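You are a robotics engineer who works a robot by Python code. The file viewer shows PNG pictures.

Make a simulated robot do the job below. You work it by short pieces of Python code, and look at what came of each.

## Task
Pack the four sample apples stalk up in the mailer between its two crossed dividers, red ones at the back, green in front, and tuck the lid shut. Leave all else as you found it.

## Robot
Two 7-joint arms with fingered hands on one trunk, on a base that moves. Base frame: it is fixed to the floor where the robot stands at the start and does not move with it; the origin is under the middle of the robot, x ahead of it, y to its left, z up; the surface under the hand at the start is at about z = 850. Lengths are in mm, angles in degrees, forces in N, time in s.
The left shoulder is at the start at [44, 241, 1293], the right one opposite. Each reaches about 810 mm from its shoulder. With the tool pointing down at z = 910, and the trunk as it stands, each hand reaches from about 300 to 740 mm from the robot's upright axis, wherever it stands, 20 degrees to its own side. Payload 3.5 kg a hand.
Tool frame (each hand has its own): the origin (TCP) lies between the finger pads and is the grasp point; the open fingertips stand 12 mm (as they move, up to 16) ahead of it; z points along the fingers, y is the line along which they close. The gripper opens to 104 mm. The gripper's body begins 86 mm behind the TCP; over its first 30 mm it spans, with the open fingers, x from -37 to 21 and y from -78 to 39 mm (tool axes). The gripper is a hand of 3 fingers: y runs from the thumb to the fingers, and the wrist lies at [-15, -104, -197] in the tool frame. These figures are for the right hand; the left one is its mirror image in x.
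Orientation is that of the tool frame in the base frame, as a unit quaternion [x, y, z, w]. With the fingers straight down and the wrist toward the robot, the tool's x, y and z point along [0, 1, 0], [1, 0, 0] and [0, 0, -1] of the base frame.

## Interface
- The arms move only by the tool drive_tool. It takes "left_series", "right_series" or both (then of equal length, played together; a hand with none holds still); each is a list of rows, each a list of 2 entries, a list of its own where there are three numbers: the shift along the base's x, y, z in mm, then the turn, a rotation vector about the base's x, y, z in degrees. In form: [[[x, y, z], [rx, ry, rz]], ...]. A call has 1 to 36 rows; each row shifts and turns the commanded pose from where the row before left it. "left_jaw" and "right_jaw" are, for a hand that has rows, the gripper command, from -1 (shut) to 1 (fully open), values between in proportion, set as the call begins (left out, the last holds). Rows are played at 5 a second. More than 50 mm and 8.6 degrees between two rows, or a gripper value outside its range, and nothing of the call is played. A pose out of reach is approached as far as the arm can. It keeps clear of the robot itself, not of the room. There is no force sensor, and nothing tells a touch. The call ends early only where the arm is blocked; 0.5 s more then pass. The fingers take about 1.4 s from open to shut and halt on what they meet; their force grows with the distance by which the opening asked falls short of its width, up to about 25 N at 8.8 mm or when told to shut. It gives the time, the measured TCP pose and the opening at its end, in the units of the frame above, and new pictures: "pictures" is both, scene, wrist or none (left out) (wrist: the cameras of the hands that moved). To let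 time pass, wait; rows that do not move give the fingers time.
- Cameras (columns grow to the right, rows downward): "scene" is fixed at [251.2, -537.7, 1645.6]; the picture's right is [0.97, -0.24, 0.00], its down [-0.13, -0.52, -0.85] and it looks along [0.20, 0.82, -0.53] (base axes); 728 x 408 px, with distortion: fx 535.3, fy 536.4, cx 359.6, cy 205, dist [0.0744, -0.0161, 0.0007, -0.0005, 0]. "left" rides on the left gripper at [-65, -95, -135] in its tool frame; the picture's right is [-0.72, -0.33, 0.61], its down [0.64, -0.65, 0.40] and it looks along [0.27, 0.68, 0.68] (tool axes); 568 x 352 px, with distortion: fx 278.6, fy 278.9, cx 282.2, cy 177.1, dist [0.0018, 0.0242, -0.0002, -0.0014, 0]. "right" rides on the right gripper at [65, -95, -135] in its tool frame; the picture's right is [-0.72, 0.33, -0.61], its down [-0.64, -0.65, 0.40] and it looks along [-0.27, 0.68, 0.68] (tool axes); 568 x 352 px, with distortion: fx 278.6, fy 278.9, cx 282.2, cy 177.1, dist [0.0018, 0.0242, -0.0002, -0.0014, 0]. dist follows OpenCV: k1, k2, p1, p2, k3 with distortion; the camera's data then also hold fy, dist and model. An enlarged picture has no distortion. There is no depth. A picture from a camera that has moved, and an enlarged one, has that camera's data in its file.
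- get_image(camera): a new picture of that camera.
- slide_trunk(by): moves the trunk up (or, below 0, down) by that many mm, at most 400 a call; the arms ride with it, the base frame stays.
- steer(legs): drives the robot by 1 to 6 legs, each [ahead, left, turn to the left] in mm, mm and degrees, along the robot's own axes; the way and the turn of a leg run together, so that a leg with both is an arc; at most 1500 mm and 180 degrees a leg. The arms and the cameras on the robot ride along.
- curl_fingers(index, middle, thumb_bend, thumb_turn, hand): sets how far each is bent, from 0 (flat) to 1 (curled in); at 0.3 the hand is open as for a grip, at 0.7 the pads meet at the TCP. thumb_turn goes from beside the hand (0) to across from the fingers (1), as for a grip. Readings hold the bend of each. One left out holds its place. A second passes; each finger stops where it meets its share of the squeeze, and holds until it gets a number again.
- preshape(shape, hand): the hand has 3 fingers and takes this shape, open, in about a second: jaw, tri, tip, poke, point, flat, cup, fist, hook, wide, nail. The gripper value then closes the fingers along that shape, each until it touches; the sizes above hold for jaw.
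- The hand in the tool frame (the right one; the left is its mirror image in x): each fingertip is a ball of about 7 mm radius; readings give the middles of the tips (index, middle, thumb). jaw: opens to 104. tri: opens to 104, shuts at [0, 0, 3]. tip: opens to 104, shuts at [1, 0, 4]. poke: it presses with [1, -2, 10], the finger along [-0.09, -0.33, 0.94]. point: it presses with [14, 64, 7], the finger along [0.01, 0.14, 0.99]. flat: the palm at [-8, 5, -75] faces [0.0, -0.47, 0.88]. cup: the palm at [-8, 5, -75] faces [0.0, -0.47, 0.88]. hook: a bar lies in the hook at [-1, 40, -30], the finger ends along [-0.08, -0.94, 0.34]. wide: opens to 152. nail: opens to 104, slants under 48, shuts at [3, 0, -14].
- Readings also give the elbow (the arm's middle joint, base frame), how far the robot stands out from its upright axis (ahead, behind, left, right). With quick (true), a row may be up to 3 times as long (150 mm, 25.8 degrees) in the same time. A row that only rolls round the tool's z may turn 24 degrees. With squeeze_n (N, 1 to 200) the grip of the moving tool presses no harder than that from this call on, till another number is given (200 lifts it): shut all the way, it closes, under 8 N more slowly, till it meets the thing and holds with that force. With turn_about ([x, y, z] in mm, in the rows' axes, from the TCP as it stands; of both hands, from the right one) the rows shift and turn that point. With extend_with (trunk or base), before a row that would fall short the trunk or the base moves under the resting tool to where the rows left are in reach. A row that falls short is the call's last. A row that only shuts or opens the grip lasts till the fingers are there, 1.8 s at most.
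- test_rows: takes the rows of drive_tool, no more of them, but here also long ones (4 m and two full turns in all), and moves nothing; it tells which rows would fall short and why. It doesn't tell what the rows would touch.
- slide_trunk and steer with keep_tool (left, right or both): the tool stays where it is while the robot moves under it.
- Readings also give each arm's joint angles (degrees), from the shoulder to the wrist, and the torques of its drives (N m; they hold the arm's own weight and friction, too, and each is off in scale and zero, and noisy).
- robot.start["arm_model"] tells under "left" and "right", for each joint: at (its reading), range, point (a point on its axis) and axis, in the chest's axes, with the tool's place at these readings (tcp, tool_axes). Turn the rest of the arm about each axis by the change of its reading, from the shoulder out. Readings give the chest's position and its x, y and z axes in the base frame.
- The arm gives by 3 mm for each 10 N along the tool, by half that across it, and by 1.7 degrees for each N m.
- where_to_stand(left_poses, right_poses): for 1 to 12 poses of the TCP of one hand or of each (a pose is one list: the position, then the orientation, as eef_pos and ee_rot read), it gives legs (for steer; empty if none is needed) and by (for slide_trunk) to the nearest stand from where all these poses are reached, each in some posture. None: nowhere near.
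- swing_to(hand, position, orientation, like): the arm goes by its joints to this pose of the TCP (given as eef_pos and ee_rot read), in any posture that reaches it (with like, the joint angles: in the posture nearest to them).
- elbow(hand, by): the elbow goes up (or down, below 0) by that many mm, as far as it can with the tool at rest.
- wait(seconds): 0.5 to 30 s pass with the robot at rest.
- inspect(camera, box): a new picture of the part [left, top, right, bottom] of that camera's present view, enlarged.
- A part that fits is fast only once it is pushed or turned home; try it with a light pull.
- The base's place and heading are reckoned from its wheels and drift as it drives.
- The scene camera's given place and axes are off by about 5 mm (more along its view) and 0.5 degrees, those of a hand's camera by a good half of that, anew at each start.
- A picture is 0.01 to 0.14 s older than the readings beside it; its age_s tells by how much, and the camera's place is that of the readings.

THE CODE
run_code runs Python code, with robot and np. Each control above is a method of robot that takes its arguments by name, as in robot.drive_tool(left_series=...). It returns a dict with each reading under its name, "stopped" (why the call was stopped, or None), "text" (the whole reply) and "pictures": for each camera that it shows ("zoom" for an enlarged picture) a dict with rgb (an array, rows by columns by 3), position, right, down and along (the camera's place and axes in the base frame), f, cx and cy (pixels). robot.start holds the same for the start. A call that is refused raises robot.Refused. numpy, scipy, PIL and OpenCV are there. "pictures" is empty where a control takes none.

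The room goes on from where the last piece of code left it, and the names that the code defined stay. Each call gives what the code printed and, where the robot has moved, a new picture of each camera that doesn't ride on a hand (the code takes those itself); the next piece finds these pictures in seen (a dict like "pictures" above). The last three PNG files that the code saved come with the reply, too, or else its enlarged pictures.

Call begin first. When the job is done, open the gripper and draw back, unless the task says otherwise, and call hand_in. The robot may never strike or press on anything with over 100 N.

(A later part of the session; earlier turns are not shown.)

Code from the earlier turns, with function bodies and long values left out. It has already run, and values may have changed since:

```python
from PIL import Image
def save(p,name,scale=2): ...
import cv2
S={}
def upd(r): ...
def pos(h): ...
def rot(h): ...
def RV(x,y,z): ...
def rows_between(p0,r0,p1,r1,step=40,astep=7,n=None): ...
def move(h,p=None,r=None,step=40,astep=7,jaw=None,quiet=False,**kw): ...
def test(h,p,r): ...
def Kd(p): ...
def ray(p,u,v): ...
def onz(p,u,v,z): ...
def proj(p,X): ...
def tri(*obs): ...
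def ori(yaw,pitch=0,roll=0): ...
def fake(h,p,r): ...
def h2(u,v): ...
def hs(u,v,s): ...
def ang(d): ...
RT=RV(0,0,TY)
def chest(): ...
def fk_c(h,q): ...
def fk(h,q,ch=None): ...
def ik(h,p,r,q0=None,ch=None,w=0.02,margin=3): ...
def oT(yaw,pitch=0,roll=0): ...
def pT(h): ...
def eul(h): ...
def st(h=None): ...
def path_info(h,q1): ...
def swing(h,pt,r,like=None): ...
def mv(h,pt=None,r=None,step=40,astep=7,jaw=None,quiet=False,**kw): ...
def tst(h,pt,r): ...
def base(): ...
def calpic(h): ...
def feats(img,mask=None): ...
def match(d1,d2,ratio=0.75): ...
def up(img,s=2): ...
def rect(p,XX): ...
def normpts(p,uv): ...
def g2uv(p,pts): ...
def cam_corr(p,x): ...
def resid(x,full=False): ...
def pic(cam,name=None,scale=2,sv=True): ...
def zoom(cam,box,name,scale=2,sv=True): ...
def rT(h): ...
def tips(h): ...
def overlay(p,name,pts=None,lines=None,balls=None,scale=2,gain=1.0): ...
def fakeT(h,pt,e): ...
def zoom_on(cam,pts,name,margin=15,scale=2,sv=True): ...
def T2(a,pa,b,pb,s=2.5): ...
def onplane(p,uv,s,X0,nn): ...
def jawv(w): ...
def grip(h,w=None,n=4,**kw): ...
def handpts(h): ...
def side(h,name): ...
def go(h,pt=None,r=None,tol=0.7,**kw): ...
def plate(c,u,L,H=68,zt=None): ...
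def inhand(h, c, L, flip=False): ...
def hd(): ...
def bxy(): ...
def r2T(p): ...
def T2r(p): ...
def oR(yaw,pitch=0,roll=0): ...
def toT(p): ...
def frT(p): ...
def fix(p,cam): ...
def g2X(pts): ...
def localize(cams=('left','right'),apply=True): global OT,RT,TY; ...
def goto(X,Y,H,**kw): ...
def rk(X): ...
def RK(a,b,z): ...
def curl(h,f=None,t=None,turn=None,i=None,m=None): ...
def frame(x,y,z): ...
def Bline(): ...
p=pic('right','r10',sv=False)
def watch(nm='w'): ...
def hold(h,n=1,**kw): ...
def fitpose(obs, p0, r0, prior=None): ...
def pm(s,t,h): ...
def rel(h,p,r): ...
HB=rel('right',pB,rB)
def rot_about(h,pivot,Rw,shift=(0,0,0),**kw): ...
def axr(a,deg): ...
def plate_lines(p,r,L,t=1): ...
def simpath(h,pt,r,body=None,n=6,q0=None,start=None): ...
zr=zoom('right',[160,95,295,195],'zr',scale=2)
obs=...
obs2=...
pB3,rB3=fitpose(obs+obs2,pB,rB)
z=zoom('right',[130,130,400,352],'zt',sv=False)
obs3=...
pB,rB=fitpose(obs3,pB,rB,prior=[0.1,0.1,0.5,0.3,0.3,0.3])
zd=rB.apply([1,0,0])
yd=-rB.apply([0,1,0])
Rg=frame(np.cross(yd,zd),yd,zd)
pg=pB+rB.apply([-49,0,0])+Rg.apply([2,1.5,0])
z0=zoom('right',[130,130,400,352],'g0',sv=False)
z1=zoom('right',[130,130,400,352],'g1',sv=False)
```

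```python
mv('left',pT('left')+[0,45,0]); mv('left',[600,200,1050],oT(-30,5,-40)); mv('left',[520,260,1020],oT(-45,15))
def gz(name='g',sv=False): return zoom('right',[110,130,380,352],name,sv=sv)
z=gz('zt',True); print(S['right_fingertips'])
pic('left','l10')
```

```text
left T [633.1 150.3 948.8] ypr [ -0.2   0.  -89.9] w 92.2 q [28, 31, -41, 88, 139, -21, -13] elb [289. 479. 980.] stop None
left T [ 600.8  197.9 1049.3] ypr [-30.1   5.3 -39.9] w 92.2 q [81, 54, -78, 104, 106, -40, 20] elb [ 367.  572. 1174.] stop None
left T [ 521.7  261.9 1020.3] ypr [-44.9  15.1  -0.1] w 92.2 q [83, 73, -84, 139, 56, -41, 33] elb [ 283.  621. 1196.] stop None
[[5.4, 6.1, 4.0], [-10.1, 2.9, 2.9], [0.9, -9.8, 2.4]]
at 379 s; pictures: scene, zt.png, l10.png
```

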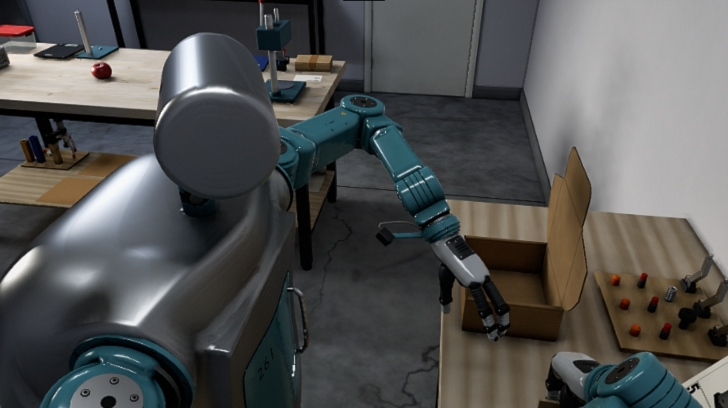

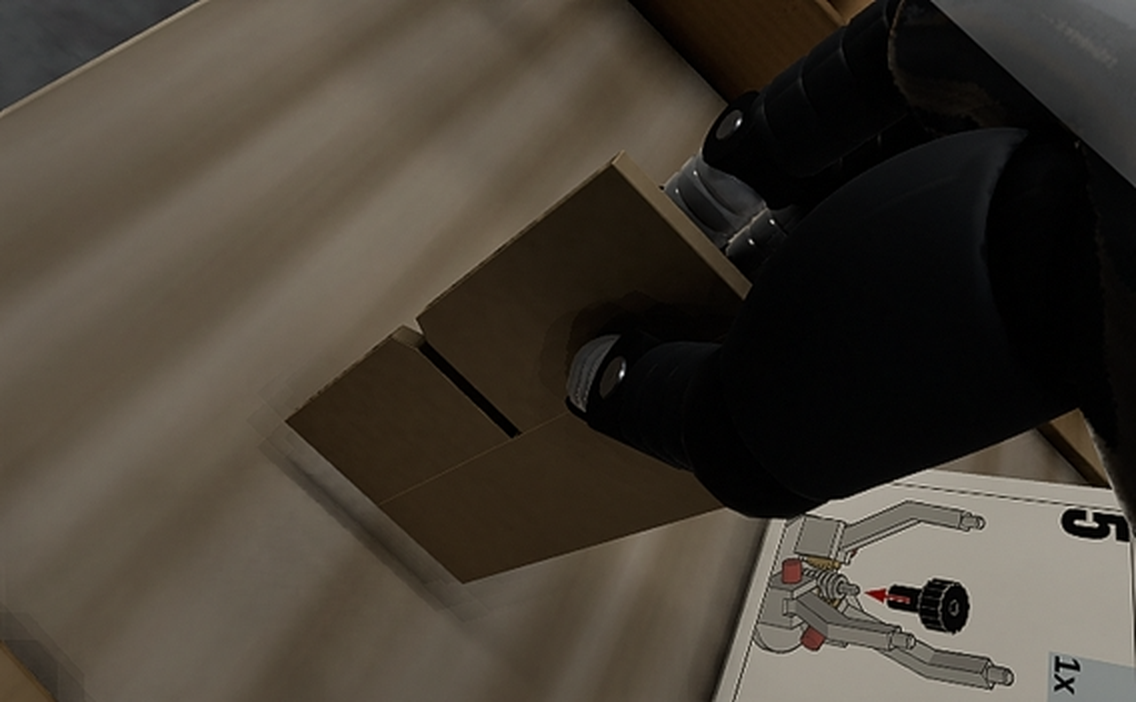

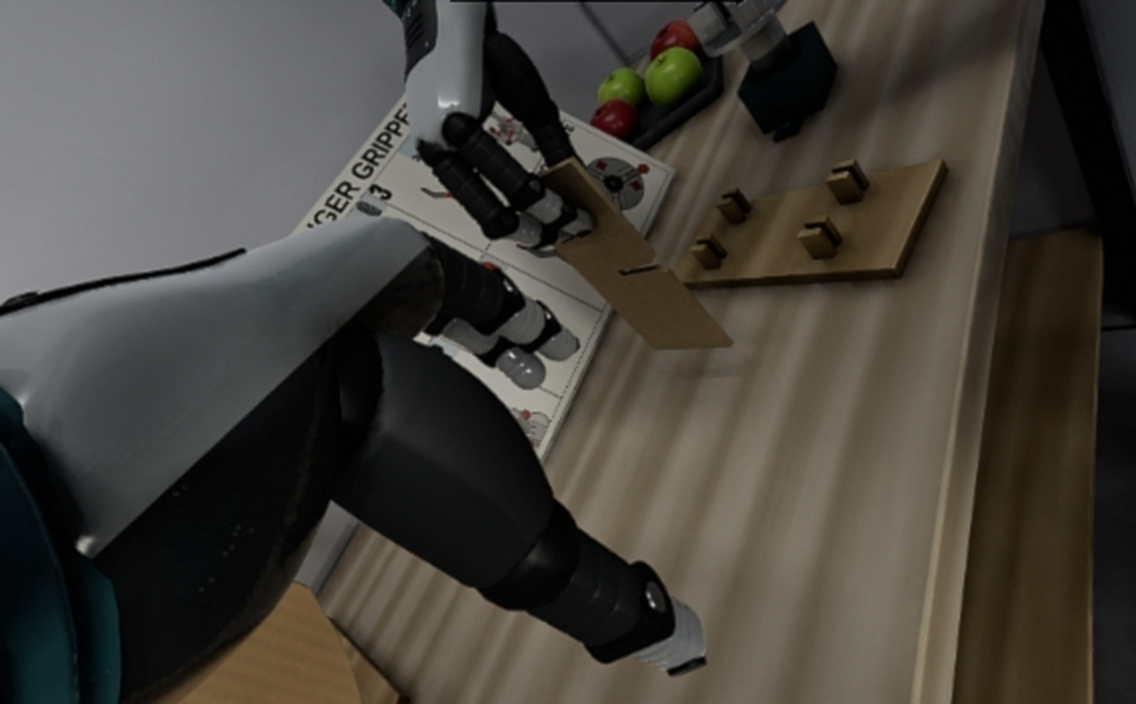

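```python
def fitB(z,pts,h='right',s=2,init=None,t=1):
    names=dict(a=pm(-81,t,34),b=pm(-6.5,t,34),c=pm(6.5,t,34),d=pm(2.4,t,0),e=pm(81,t,34),f=pm(81,t,0),g=pm(81,t,-34),k=pm(-2.4,t,0),m=pm(-81,t,-34),n=pm(-81,t,0))
    p0,r0=init or HB
    p,r=fitpose([(z,names[k],uv,s) for k,uv in pts.items()],pT(h)+rT(h).apply(p0),rT(h)*r0)
    H=rel(h,p,r); print('in hand: centre',H[0],'long',H[1].apply([1,0,0]),'width',H[1].apply([0,0,1]),'tip',H[0]+H[1].apply([81,0,0])); return H
HB=rel('right',pB,rB)
HB=fitB(z,dict(a=(614,163),b=(416,319),c=(391,336),d=(513,438),e=(286,421),f=(378,503),g=(464,583)))
for k in range(3):
    upd(robot.wait(seconds=10)); print(S['right_fingertips'],S['right_bend'])
z1=gz('zt2')
Image.fromarray(np.hstack([z['rgb'],z1['rgb']])).save('diff.png')
```

```text
fit rms 0.36 max 0.8
in hand: centre [-4.18 -7.02 48.58] long [-0.03 -0.03  1.  ] width [0.99 0.15 0.04] tip [ -6.73  -9.86 129.49]
[[5.3, 6.2, 2.9], [-10.8, 3.8, 4.0], [-0.1, -9.6, 1.5]] [0.71, 0.71, 0.67, 1.0]
[[5.3, 6.2, 2.9], [-11.4, 3.3, 3.4], [1.3, -9.9, 1.9]] [0.71, 0.71, 0.67, 1.0]
[[5.8, 6.2, 3.9], [-11.4, 3.3, 3.4], [1.3, -9.9, 1.9]] [0.7, 0.71, 0.67, 1.0]
at 409 s; pictures: scene, diff.png
```

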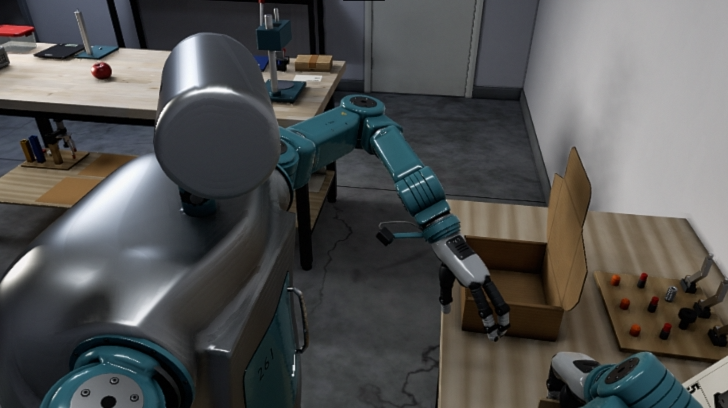

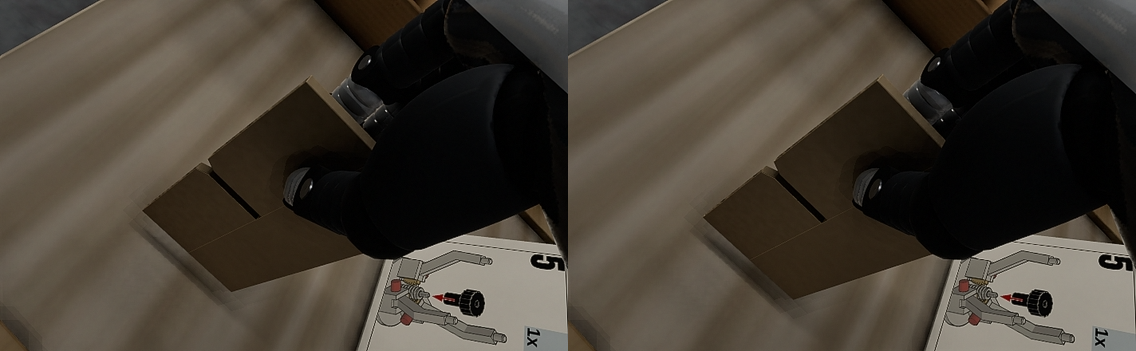

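```python
def track(za,zb,pts,s=2):
    g0=cv2.cvtColor(za['rgb'],cv2.COLOR_RGB2GRAY); g1=cv2.cvtColor(zb['rgb'],cv2.COLOR_RGB2GRAY)
    p0=np.array([hs(*uv,s) for uv in pts.values()],np.float32).reshape(-1,1,2)
    p1,ok,err=cv2.calcOpticalFlowPyrLK(g0,g1,p0,None,winSize=(21,21),maxLevel=2)
    return {k:tuple((np.array(v[0])+0.5)*s-0.5) for k,v in zip(pts,p1)}
BP=dict(a=(614,163),b=(416,319),c=(391,336),d=(513,438),e=(286,421),g=(464,583)); zref=z
BP=track(zref,z1,BP); zref=z1; HB=fitB(z1,BP)
for k in range(3):
    upd(robot.wait(seconds=20)); z1=gz(); BP=track(zref,z1,BP); zref=z1; HB=fitB(z1,BP)
overlay(z1,'chk',lines=plate_lines(pT('right')+rT('right').apply(HB[0]),rT('right')*HB[1],162,1),gain=1.4)
```

```text
fit rms 0.51 max 1.1
in hand: centre [-4.04 -8.87 48.85] long [-0.02 -0.07  1.  ] width [0.99 0.15 0.03] tip [ -5.76 -14.94 129.6 ]
fit rms 0.51 max 1.1
in hand: centre [-3.26 -9.02 49.58] long [-0.01 -0.09  1.  ] width [0.99 0.14 0.02] tip [ -3.84 -16.06 130.27]
fit rms 0.51 max 1.1
in hand: centre [-3.07 -9.09 49.12] long [-0.01 -0.09  1.  ] width [0.99 0.15 0.02] tip [ -3.73 -16.08 129.82]
fit rms 0.53 max 1.2
in hand: centre [-3.23 -8.98 49.4 ] long [-0.01 -0.09  1.  ] width [0.99 0.14 0.02] tip [ -3.77 -16.12 130.08]
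at 469 s; pictures: scene, chk.png
```

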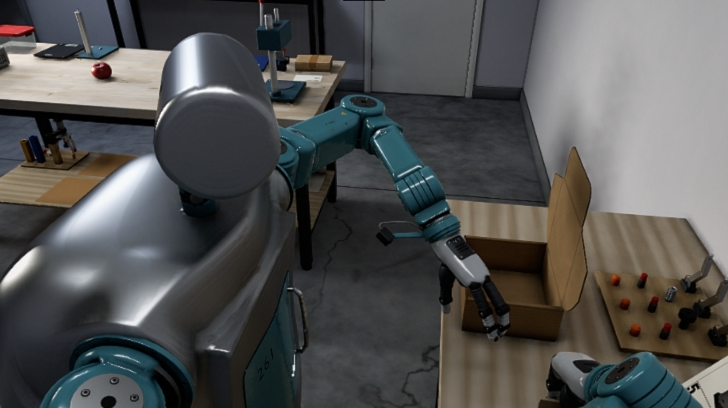

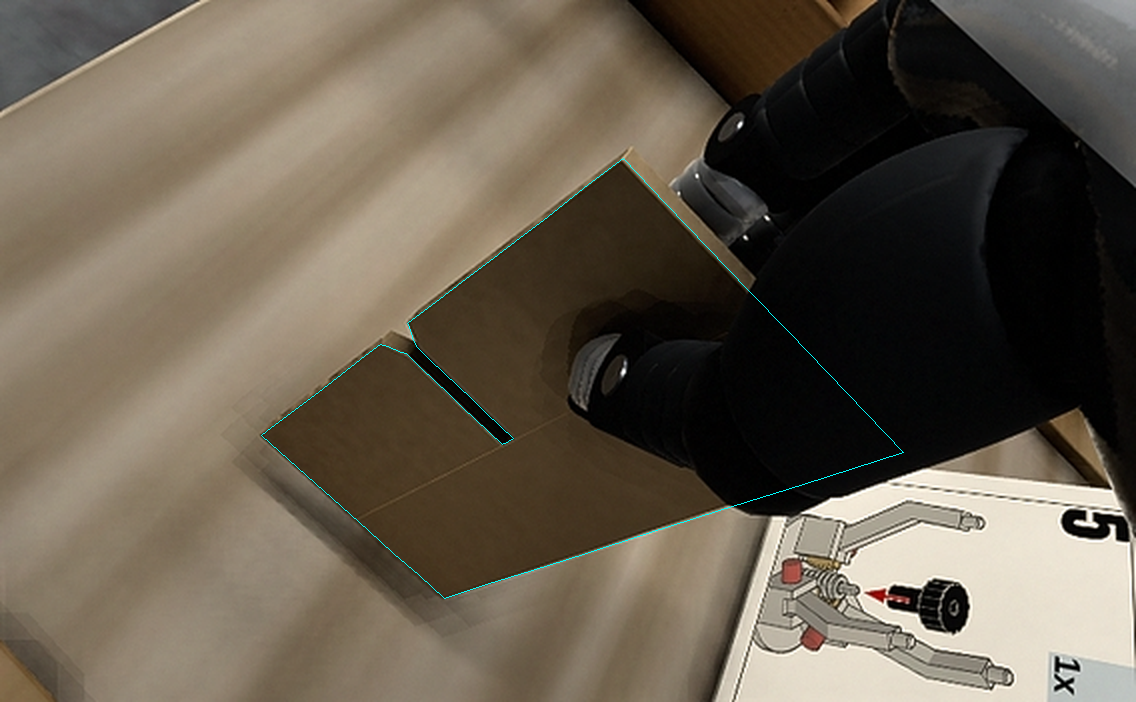

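```python
mv('left',[500,300,1040],oT(-45,15))
mv('right',[650,160,1010],oT(90,10),step=20)
mv('right',[650,170,970],oT(90,50),step=15,astep=5)
upd(robot.wait(seconds=5))
z1=gz('zt',True); BP=track(zref,z1,BP); zref=z1; HB=fitB(z1,BP); print(S['right_fingertips'])
overlay(z1,'zt',lines=plate_lines(pT('right')+rT('right').apply(HB[0]),rT('right')*HB[1],162,1),gain=1.2)
```

```text
left T [ 499.3  297.3 1039.4] ypr [-44.9  15.2  -0.1] w 92.2 q [85, 84, -83, 142, 69, -38, 22] elb [ 230.  636. 1212.] stop None
right T [ 648.9  160.2 1009.5] ypr [90.  10.   0.2] w 1.9 q [71, 5, -48, 65, 81, -76, -45] elb [ 451. -144. 1108.] stop None
right T [650.7 169.1 970.1] ypr [89.9 49.7 -0. ] w 1.9 q [50, 2, -27, 55, 105, -70, -84] elb [ 400. -138. 1022.] stop None
fit rms 40.5 max 75.7
in hand: centre [ 36.92 -54.57 -46.58] long [0.1  0.45 0.88] width [ 0.92  0.28 -0.25] tip [ 45.29 -17.76  25.08]
[[5.8, 6.2, 3.9], [-11.0, 4.3, 4.3], [1.1, -8.6, 1.9]]
at 478 s; pictures: scene, zt.png
```

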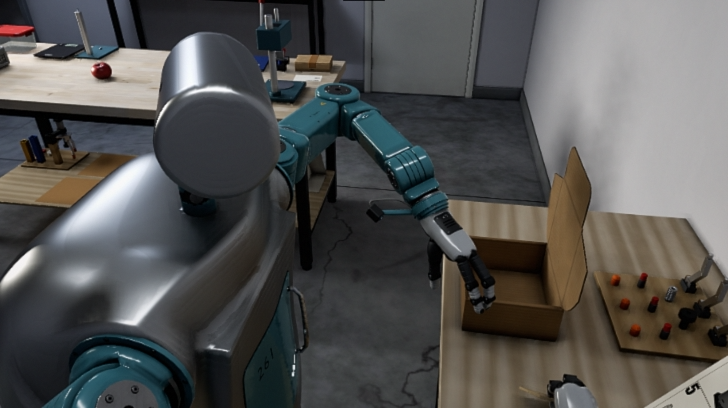

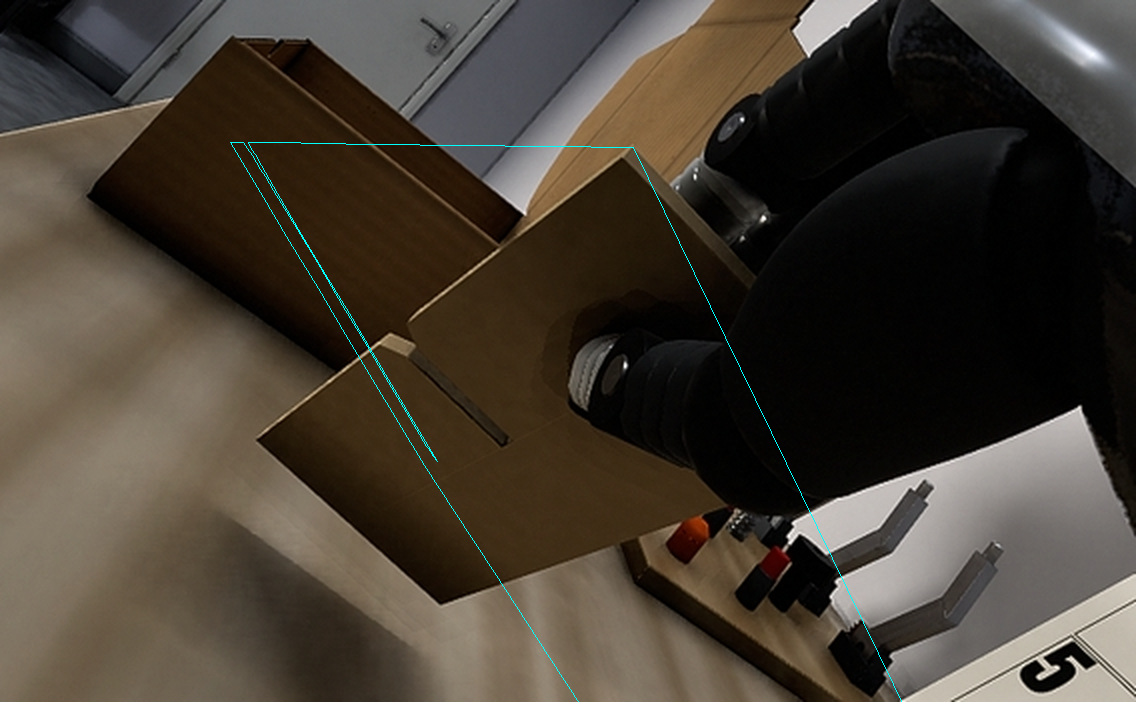

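```python
HB=(np.array([-3.2,-9,49.4]),frame([0,0,1],[0.14,-0.99,0],[0.99,0.14,0]))
BP=dict(a=(624,158),b=(407,324),c=(379,346),d=(502,447),e=(257,440),g=(440,604)); HB=fitB(z1,BP)
mv('right',[640,120,1030],oT(90,10),step=15,astep=5)
mv('right',[590,-150,1060],oT(60,5),step=25,astep=5)
mv('right',[545,-240,1030],oT(45,0),step=25,astep=5); print(S['right_fingertips'])
def chest_at(X,Y,H,cz):
    zs=[905.6,1035.3,1164.2,1222.3,1294.9,1400]; fw=[174,111,60,42,25,8]; tl=[28.3,17.6,9.4,6.6,3.9,1.5]
    Rh=RT*RV(0,0,H); c_=frT([X,Y,0])+Rh.apply([np.interp(cz,zs,fw),0,cz]); return c_,(Rh*RV(0,np.interp(cz,zs,tl),0)).as_matrix()
print(chest(),chest_at(*bxy()[:2],hd(),S['chest position'][2]))
for X,cz in [(-50,1200),(-100,1150),(-150,1100),(-100,1220)]:
    ch=chest_at(X,60,0,cz); q=[0,20,-10,90,20,10,0]; print(X,cz)
    for pit in (90,70,45,20,0):
        pt=np.array([617-167*np.sin(np.radians(pit)),220,858+167*np.cos(np.radians(pit))])
        q,e=ik('left',frT(pt),oT(0,pit),q,ch); print('  ',pit,q.round(),round(e,1),toT(fk('left',q,ch)[2][3]).round())
```

```text
fit rms 0.27 max 0.7
in hand: centre [-3.45 -8.48 49.41] long [-0.   -0.1   0.99] width [0.99 0.14 0.02] tip [ -3.72 -16.94 129.97]
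right T [ 639.3  121.1 1030.2] ypr [89.9 10.1  0.1] w 1.9 q [70, 12, -46, 74, 84, -80, -42] elb [ 448. -178. 1108.] stop None
right T [ 588.  -150.3 1059.7] ypr [60.1  5.3 -0.1] w 1.9 q [53, 56, -27, 107, 90, -81, -23] elb [ 321. -381. 1118.] stop None
right T [ 544.2 -239.2 1029.2] ypr [45.1 -0.2  0.1] w 1.9 q [33, 76, -17, 115, 93, -69, -17] elb [ 231. -429. 1161.] stop None
[[5.8, 6.2, 3.9], [-11.0, 4.3, 4.3], [1.1, -8.6, 1.9]]
(array([ 177.7,   32.4, 1224.1]), array([[ 0.91,  0.39,  0.1 ],
       [-0.39,  0.92, -0.04],
       [-0.11,  0.  ,  0.99]])) (array([ 178.12,   33.32, 1224.1 ]), array([[ 0.91,  0.39,  0.1 ],
       [-0.39,  0.92, -0.04],
       [-0.11,  0.  ,  0.99]]))
-50 1200
   90 [  2.   0. -14.  71.  12.  63. -15.] 0.0 [ 19. 296. 894.]
   70 [ -9.  -6.  -8. 108.  12.  16. -21.] 0.0 [-39. 266. 902.]
   45 [  6. -20.  -2. 126.  -7. -42. -15.] 0.0 [ 40. 196. 914.]
   20 [ 40. -20.   3. 109. -17. -83.  -9.] 0.0 [194. 199. 972.]
   0 [ 66. -16.  10.  74. -19. -92.  -5.] 0.0 [ 280.  221. 1067.]
-100 1150
   90 [  7.   0. -13.  81.  13.  51. -16.] 0.0 [ -5. 295. 844.]
   70 [  0. -10.  -6. 112.  10.   4. -21.] 0.0 [-38. 248. 849.]
   45 [ 21. -20.  -2. 124. -10. -52. -12.] 0.0 [ 65. 197. 873.]
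   20 [ 54. -19.   5. 101. -18. -86.  -9.] 0.0 [204. 203. 961.]
   0 [ 81. -14.  11.  57. -17. -90.  -2.] 0.0 [ 273.  235. 1078.]
-150 1100
   90 [ 13.  -1. -11.  88.  12.  41. -17.] 0.0 [-19. 289. 794.]
   70 [ 11. -13.  -4. 115.   7.  -6. -20.] 0.0 [-28. 231. 801.]
   45 [ 36. -20.  -0. 120. -12. -59. -11.] 0.0 [ 90. 197. 845.]
   20 [ 69. -18.   7.  90. -17. -87.  -6.] 0.0 [209. 213. 956.]
   0 [102. -10.  11.  29. -15. -81.   3.] 0.1 [ 254.  256. 1118.]
-100 1220
   90 [ 16.  -1. -14.  49.  13.  70. -12.] 0.0 [ 37. 287. 924.]
   70 [  1.  -6.  -7.  94.  13.  19. -20.] 0.0 [-37. 268. 916.]
   45 [ 14. -20.   2. 112.  -5. -36. -16.] 0.0 [ 27. 198. 940.]
   20 [ 45. -20.   8.  93. -17. -72.  -9.] 0.0 [ 162.  202. 1012.]
   0 [ 75. -13.  13.  48. -18. -77.  -1.] 0.0 [ 247.  241. 1133.]
at 484 s; pictures: scene
```

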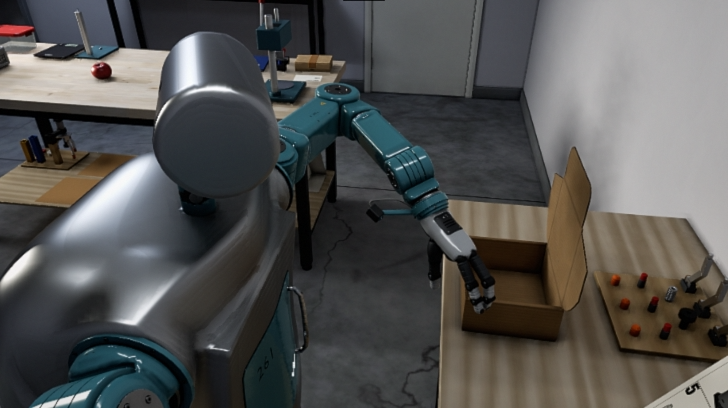

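```python
cR=np.array([612.7,-11.5,863]); 
mv('left',[600,150,1020],oT(-70,5),jaw=1)
go('left',cR+[0,0,60],oT(-99.2))
def rack_lines(c,r): return [np.array(c)+r.apply([[-98,-43.5,0],[98,-43.5,0],[98,43.5,0],[-98,43.5,0],[-98,-43.5,0]])]
z=zoom('left',[200,60,568,352],'zt',sv=False); overlay(z,'chk',lines=rack_lines(cR,RV(0,0,-9.2))+[[[476,-200,856],[476,200,856]]],gain=1.4)
```

```text
left T [ 600.1  150.8 1021.5] ypr [-70.4   4.7   0.1] w 102.4 q [90, 38, -84, 102, 91, -51, -8] elb [ 426.  505. 1196.] stop None
left T [612.2 -10.5 922.1] ypr [-98.9  -0.3   0. ] w 102.4 q [82, -2, -84, 54, 102, -61, -52] elb [ 462.  303. 1142.] stop None
at 488 s; pictures: scene, chk.png
```

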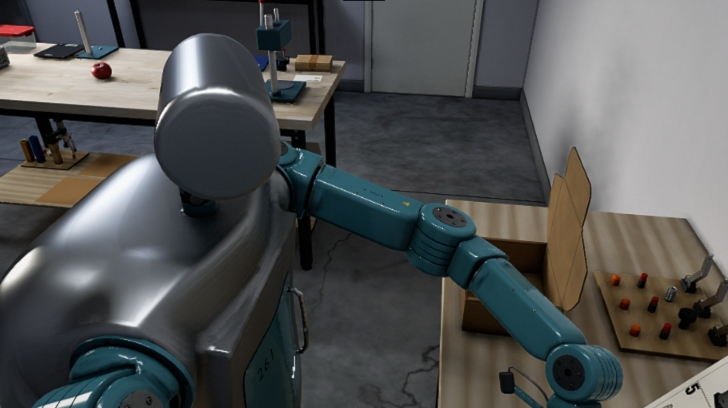

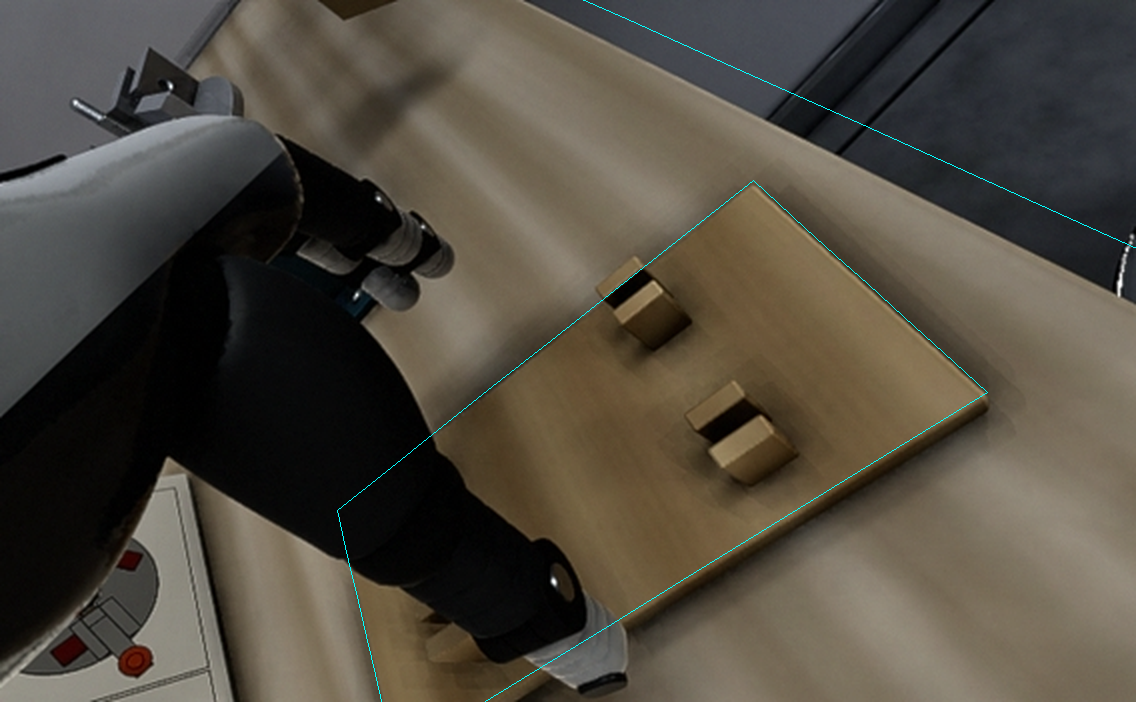

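```python
for uv in [(530,0),(1136,305),(800,137)]: print(onz(z,*hs(*uv,2),855))
go('left',cR+[0,0,5.5],oT(-99.2),step=12); print(tips('left'))
grip('left',None,n=5,squeeze_n=6); print(tips('left'))
zoom('left',[200,60,568,352],'zt')
```

```text
[ 486.75 -214.52  855.  ]
[487.18  51.66 855.  ]
[487.34 -43.03 855.  ]
left T [614.1 -11.4 869.4] ypr [-99.5  -0.1  -0. ] w 102.4 q [76, -6, -85, 44, 103, -59, -60] elb [ 453.  285. 1122.] stop None
[[598.88 -67.9  866.49]
 [614.65 -71.84 865.18]
 [623.76  46.67 867.61]]
left w 85.2 [[-5.9, 49.2, 5.6], [10.9, 48.6, 4.2], [0.4, -48.9, 2.7]] [0.37, 0.38, 0.38, 0.98] None
[[600.35 -58.13 864.72]
 [617.02 -60.31 866.1 ]
 [622.69  37.59 867.99]]
at 493 s; pictures: scene, zt.png
```

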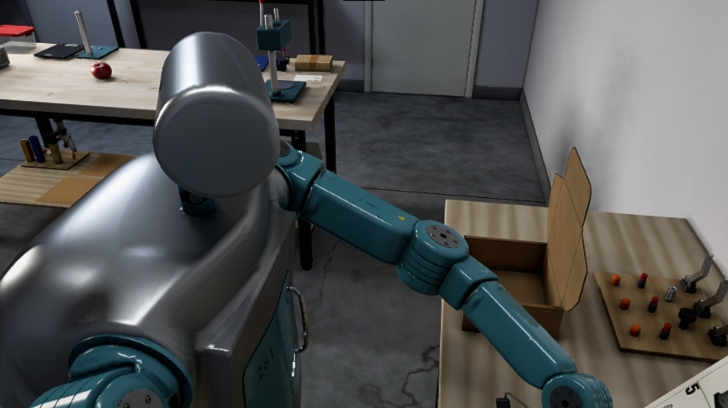

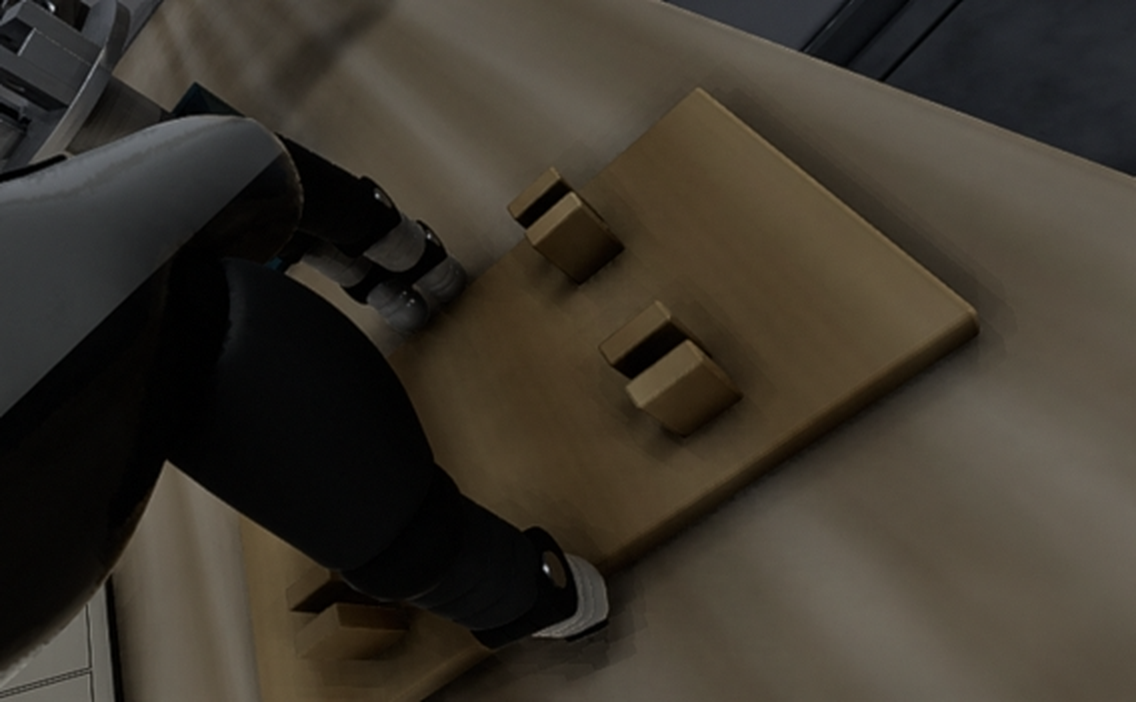

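```python
mv('left',[590,150,869],oT(-93),step=15)
print(S['left_fingertips'])
mv('left',[560,255,869],oT(-90),step=15)
z=zoom('left',[200,60,568,352],'zt',sv=False); overlay(z,'chk',lines=rack_lines(pT('left')-[1.4,0,6],RV(0,0,0))+[[[487,0,855],[487,400,855]]],gain=1.4)
```

```text
left T [589.3 148.1 871.2] ypr [-92.8   0.4   0.3] w 74.1 q [75, 29, -87, 83, 100, -52, -49] elb [ 432.  465. 1122.] stop None
[[-5.3, 44.5, 3.5], [11.0, 47.3, 3.6], [1.4, -40.4, 3.3]]
left T [561.2 252.7 872.2] ypr [-90.    0.4   0.4] w 73.8 q [73, 48, -86, 96, 103, -52, -54] elb [ 377.  550. 1134.] stop None
at 497 s; pictures: scene, chk.png
```

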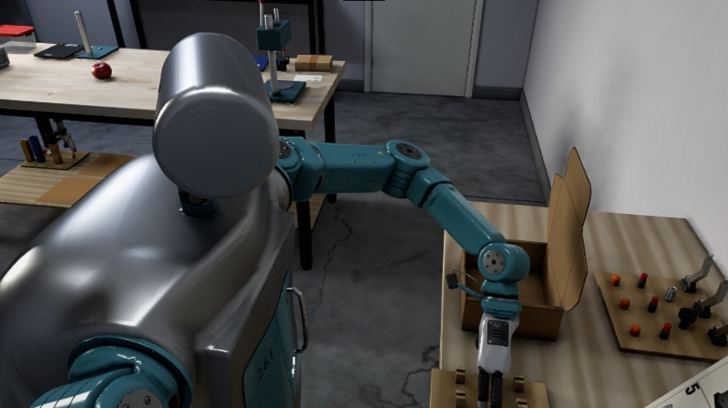

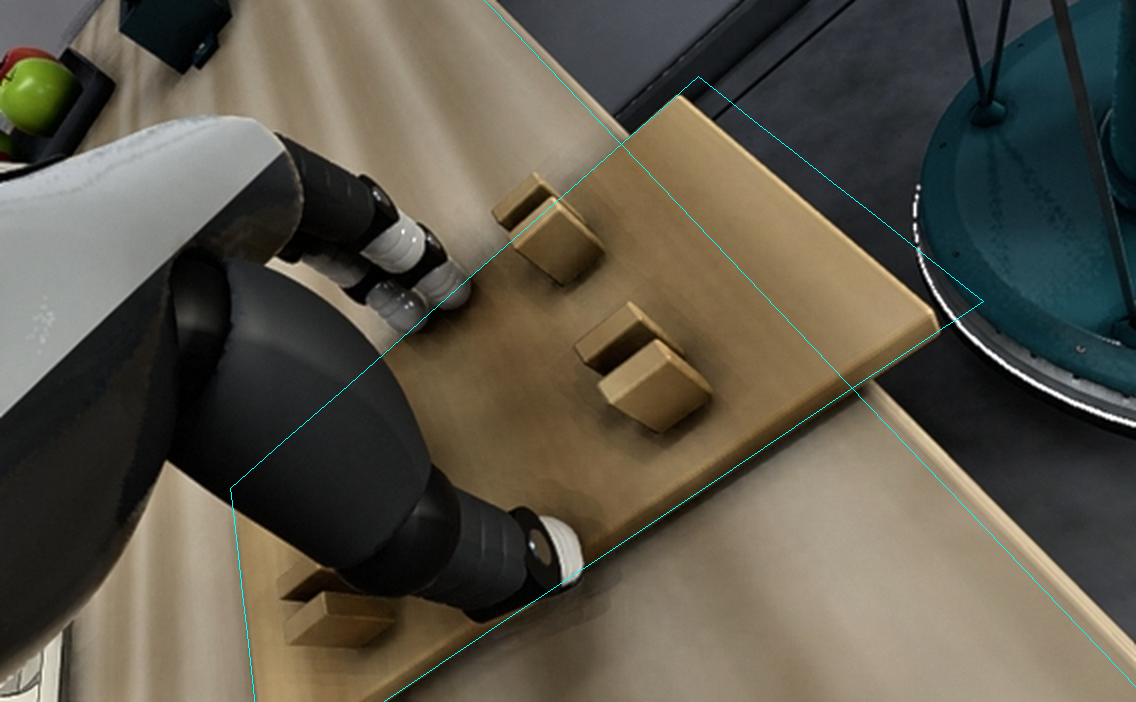

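```python
for uv in [(680,96),(937,316)]: print(onz(z,*hs(*uv,2),863))
for uv in [(500,0),(876,381),(1136,650)]: print('edge',onz(z,*hs(*uv,2),853))
grip('left',104,n=3)
go('left',[563,251,867.5],oT(-90))
grip('left',83,n=3)
mv('left',[529,255,867.5],oT(-90),step=10); print(S['left_fingertips'])
z=zoom('left',[200,60,568,352],'zt')
```

```text
[467.77 206.75 863.  ]
[467.94 292.64 863.  ]
edge [482.45  88.67 853.  ]
edge [482.72 292.79 853.  ]
edge [483.34 344.63 853.  ]
left w 98.7 [[-5.7, 58.8, 3.0], [10.8, 60.7, 4.2], [0.3, -60.6, 2.5]] [0.3, 0.3, 0.34, 0.97] None
left T [563.2 251.5 867.1] ypr [-90.    0.1  -0.1] w 98.0 q [73, 47, -86, 94, 103, -52, -54] elb [ 378.  542. 1132.] stop None
left w 90.3 [[-5.7, 51.7, 4.9], [11.1, 51.9, 3.5], [0.5, -49.0, 2.8]] [0.34, 0.36, 0.37, 0.98] None
left T [531.5 254.1 868.2] ypr [-89.8   0.2   0. ] w 87.3 q [72, 52, -87, 103, 99, -50, -49] elb [ 362.  556. 1132.] stop None
[[-5.4, 49.4, 4.8], [11.0, 50.6, 4.5], [0.5, -49.0, 2.8]]
at 502 s; pictures: scene, zt.png
```

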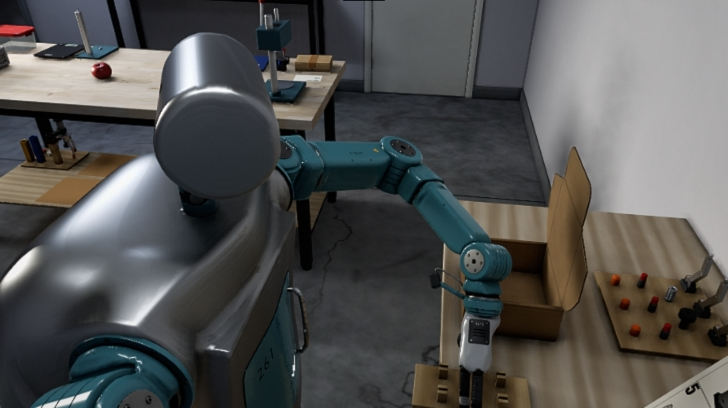

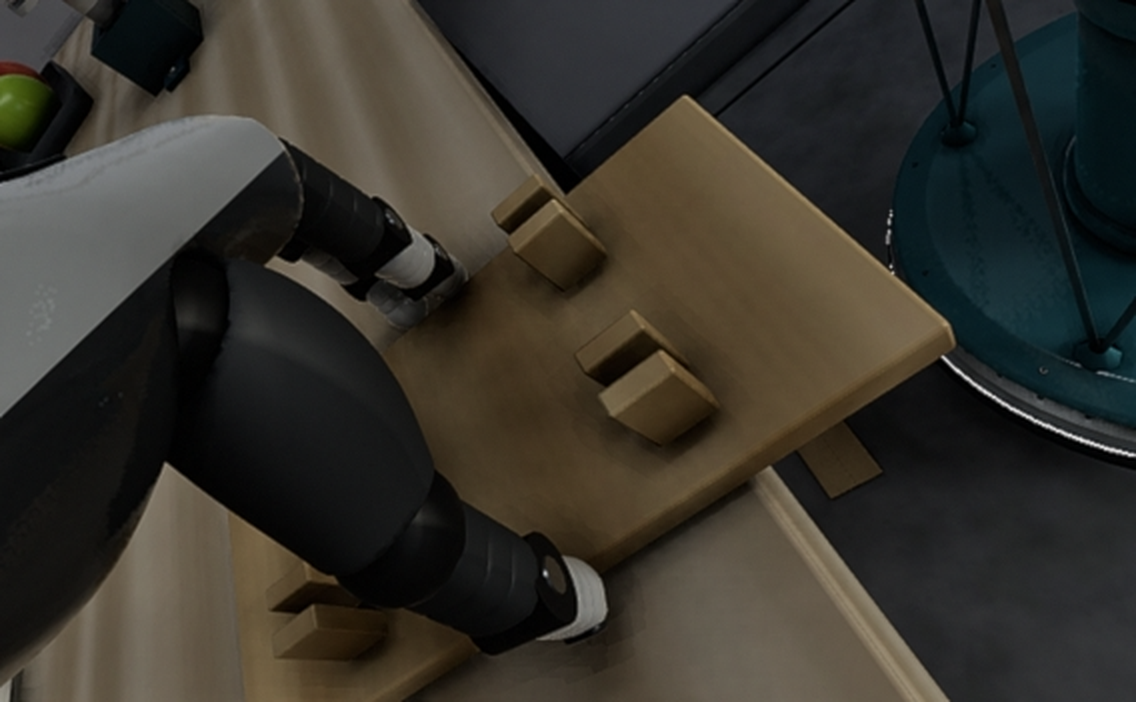

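```python
cs=[onz(z,*hs(*uv,2),863) for uv in [(685,96),(951,326)]]; print(cs)
RE=(cs[0]+cs[1])/2; RYAW=ang(cs[1]-cs[0])-90; print(RE,RYAW)
grip('left',104,n=3)
mv('left',[530,255,960],step=20); mv('left',[600,290,1040],oT(-40,15))
mv('right',[600,-120,1090],oT(35,0),step=25,astep=5)
goto(-80,40,0); localize(); st(); print(S['right_fingertips'])
```

```text
[array([438.84, 212.23, 863.  ]), array([439.2 , 297.99, 863.  ])]
[439.02 255.11 863.  ] -0.24053283527230462
left w 101.5 [[-6.1, 57.8, 3.0], [10.9, 58.5, 4.3], [-0.3, -60.0, 1.8]] [0.31, 0.3, 0.26, 0.98] None
left T [531.  256.5 959.9] ypr [-89.9   0.1  -0.1] w 101.5 q [81, 55, -83, 110, 104, -58, -42] elb [ 363.  568. 1172.] stop None
left T [ 599.   288.4 1041.5] ypr [-40.   14.9   0.2] w 101.5 q [84, 68, -79, 123, 68, -42, 23] elb [ 308.  607. 1197.] stop None
right T [ 599.9 -120.9 1089.8] ypr [34.9  0.2 -0.3] w 1.9 q [63, 49, -33, 115, 70, -90, 14] elb [ 360. -359. 1128.] stop None
base T [-75.38  41.04] -0.1311601272048719 out [554.0, 240.0, 575.0, 536.0] chest z 1224.9
drift [ 1.87  2.52 -0.03 -0.88] n [417, 2172] rms 0.18506794980579605
left T [ 414.   227.  1040.5] ypr [-40.3  15.1   0.3] w 101.5 q [84, 68, -79, 123, 67, -42, 23] elb [ 126.  550. 1196.] stop None
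right T [ 412.9 -183.2 1090. ] ypr [34.9  0.1 -0.1] w 1.9 q [63, 49, -33, 115, 71, -90, 14] elb [ 171. -418. 1129.] stop None
[[5.8, 6.2, 3.9], [-11.0, 4.3, 4.3], [1.1, -8.6, 1.9]]
at 511 s; pictures: scene
```

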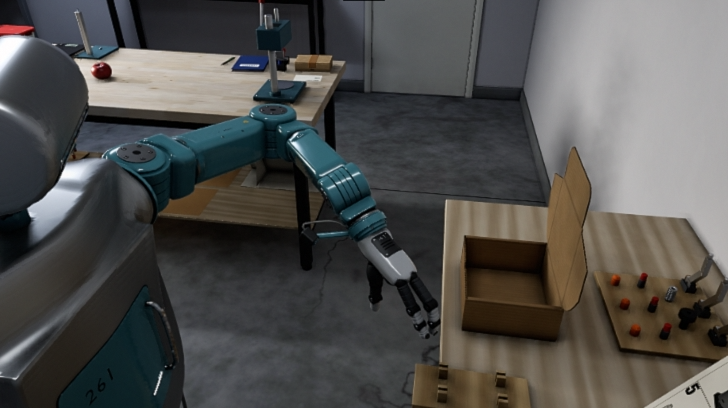

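```python
mv('right',[500,-170,1100],oT(35,0),step=25)
q,e=ik('left',frT([440,260,1060]),oT(0,50),[10,10,-10,120,10,-30,-10]); print(q,e); path_info('left',q)
q1=simpath('left',[390,255,960],oT(0,85),q0=q,start=(np.array([440,260,1060.]),oT(0,50)))
q2=simpath('left',[390,255,859],oT(0,90),q0=q1,start=(np.array([390,255,960.]),oT(0,85)),n=3)
q3=simpath('left',[466,255,859],oT(0,90),q0=q2,start=(np.array([390,255,859.]),oT(0,90)),n=2)
```

```text
right T [ 501.1 -169.3 1098.7] ypr [34.7 -0.1  0.1] w 1.9 q [73, 37, -39, 92, 66, -88, 4] elb [ 223. -367. 1145.] stop None
[  6.07  -1.49  -0.44 137.85  -0.81 -50.46  -0.94] 0.005296894965637705
[ 414.  226. 1040.] [ 125.  548. 1197.] [ 307.  335. 1203.]
[ 409.  127. 1056.] [ 167.  508. 1140.] [ 298.  266. 1192.]
[ 405.   63. 1097.] [ 176.  457. 1067.] [ 280.  226. 1185.]
[ 420.   63. 1139.] [148. 399. 996.] [ 264.  219. 1176.]
[ 447.  136. 1137.] [ 90. 337. 944.] [ 249.  240. 1152.]
[ 440.  260. 1060.] [ 12. 272. 921.] [ 222.  275. 1107.]
[-2, -1, -1, 136, -2, -35, 0] 0.0 elb [-28. 276. 920.] wr [ 210.  274. 1068.] 
[-7, 0, -1, 132, -4, -19, 3] 0.0 elb [-59. 279. 923.] wr [ 200.  273. 1028.] 
[-12, -1, -1, 127, -8, -4, 6] 0.0 elb [-80. 276. 927.] wr [193. 273. 989.] 
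[-14, -3, 0, 120, -9, 10, 7] 0.0 elb [-91. 267. 930.] wr [188. 272. 950.] 
[-14, -3, 0, 113, -6, 24, 3] 0.0 elb [-94. 265. 931.] wr [185. 271. 911.] 
[-13, -3, 0, 104, -4, 38, 2] 0.0 elb [-90. 267. 930.] wr [184. 270. 873.] 
[-11, -3, 1, 94, -3, 47, 1] 0.0 elb [-77. 267. 927.] wr [187. 270. 834.] 
[-7, -2, 1, 82, -3, 57, 1] 0.0 elb [-58. 268. 923.] wr [190. 270. 794.] 
[-2, -2, 1, 68, -2, 67, 0] 0.0 elb [-33. 270. 920.] wr [193. 270. 755.] 
[5, 0, -2, 61, 1, 67, -2] 0.0 elb [  5. 278. 920.] wr [231. 270. 755.] 
[13, 0, -1, 52, 1, 69, -2] 0.0 elb [ 48. 277. 926.] wr [269. 270. 755.]
at 512 s; pictures: scene
```

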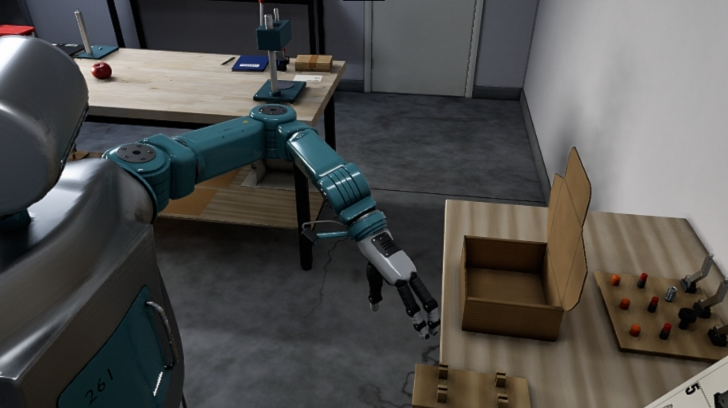

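```python
mv('left',[440,260,1060],oT(0,40),jaw=jawv(36))
r=swing('left',[385,255,960],oT(0,88),[-13,0,0,102,0,42,0])
go('left',[390,255,859],oT(0,90),step=25)
print(tips('left'))
cR=RE+[98,0,0]
p=pic('left','l10',sv=False); overlay(p,'l10',lines=rack_lines(cR-[0,0,8],RV(0,0,0)),gain=1.4)
zs=zoom('scene',[340,330,560,408],'zs',scale=1.5)
```

```text
left T [ 440.9  259.8 1060. ] ypr [ 0.  40.1 -0.3] w 35.4 q [62, 62, -71, 138, -5, -74, 83] elb [ 124.  535. 1137.] stop None
Traceback (most recent call last):
  File "code90", line 3, in <module>
    r=swing('left',[385,255,960],oT(0,88),[-13,0,0,102,0,42,0])
  File "code18", line 14, in swing
    res=upd(robot.swing_to(hand=h,position=frT(pt).tolist(),orientation=r.as_quat().tolist(),**kw)); st(h); return res
            ~~~~~~~~~~~~~~^^^^^^^^^^^^^^^^^^^^^^^^^^^^^^^^^^^^^^^^^^^^^^^^^^^^^^^^^^^^^^^^^^^^^^^^
Refused: it found no way there; nothing moved
at 515 s; pictures: scene
```

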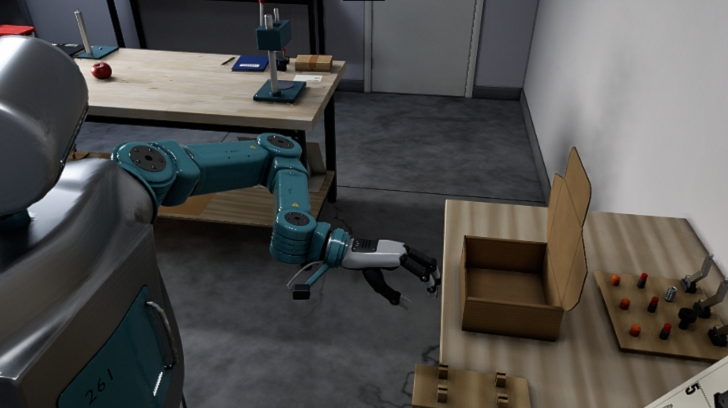

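```python
r=upd(robot.elbow(hand='left',by=-220)); st('left')
tst('left',[385,255,960],oT(0,88)); tst('left',[390,255,859],oT(0,90))
```

```text
left T [ 440.9  259.8 1060. ] ypr [-0.1 40.  -0.5] w 35.4 q [15, 10, -5, 138, -1, -70, 12] elb [ 58. 326. 933.] stop None
every row is in reach
left fingertips at the last pose, as now bent (base frame): [[452.0, 74.0, 984.0], [459.0, 89.0, 984.0], [452.0, 80.0, 933.0]]
every row is in reach
left fingertips at the last pose, as now bent (base frame): [[456.0, 72.0, 884.0], [463.0, 88.0, 884.0], [457.0, 78.0, 833.0]]
at 517 s; pictures: scene
```

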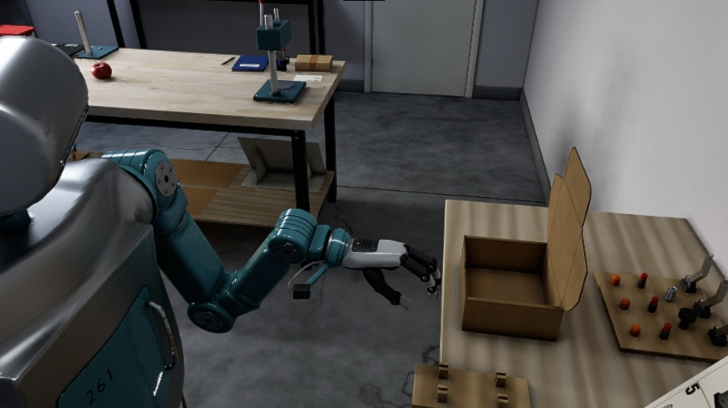

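```python
mv('left',[385,255,960],oT(0,88))
go('left',[390,255,859],oT(0,90),step=25)
print(tips('left'))
cR=RE+[98,0,0]
p=pic('left','l10',sv=False); overlay(p,'l10',lines=rack_lines(cR-[0,0,8],RV(0,0,0)),gain=1.4)
zs=zoom('scene',[340,330,560,408],'zs',scale=1.5)
```

```text
left T [384.9 255.6 959.2] ypr [ 7.9 88.3 -7.6] w 35.6 q [-1, 32, -38, 101, -124, -62, 136] elb [-28. 427. 960.] stop None
left T [389.6 253.5 860. ] ypr [ 146.7   89.8 -146.4] w 35.6 q [8, 23, -45, 68, -131, -80, 152] elb [ 11. 380. 937.] stop None
[[392.52 248.04 885.02]
 [393.74 264.05 885.09]
 [392.81 253.76 833.61]]
at 522 s; pictures: scene, l10.png, zs.png
```

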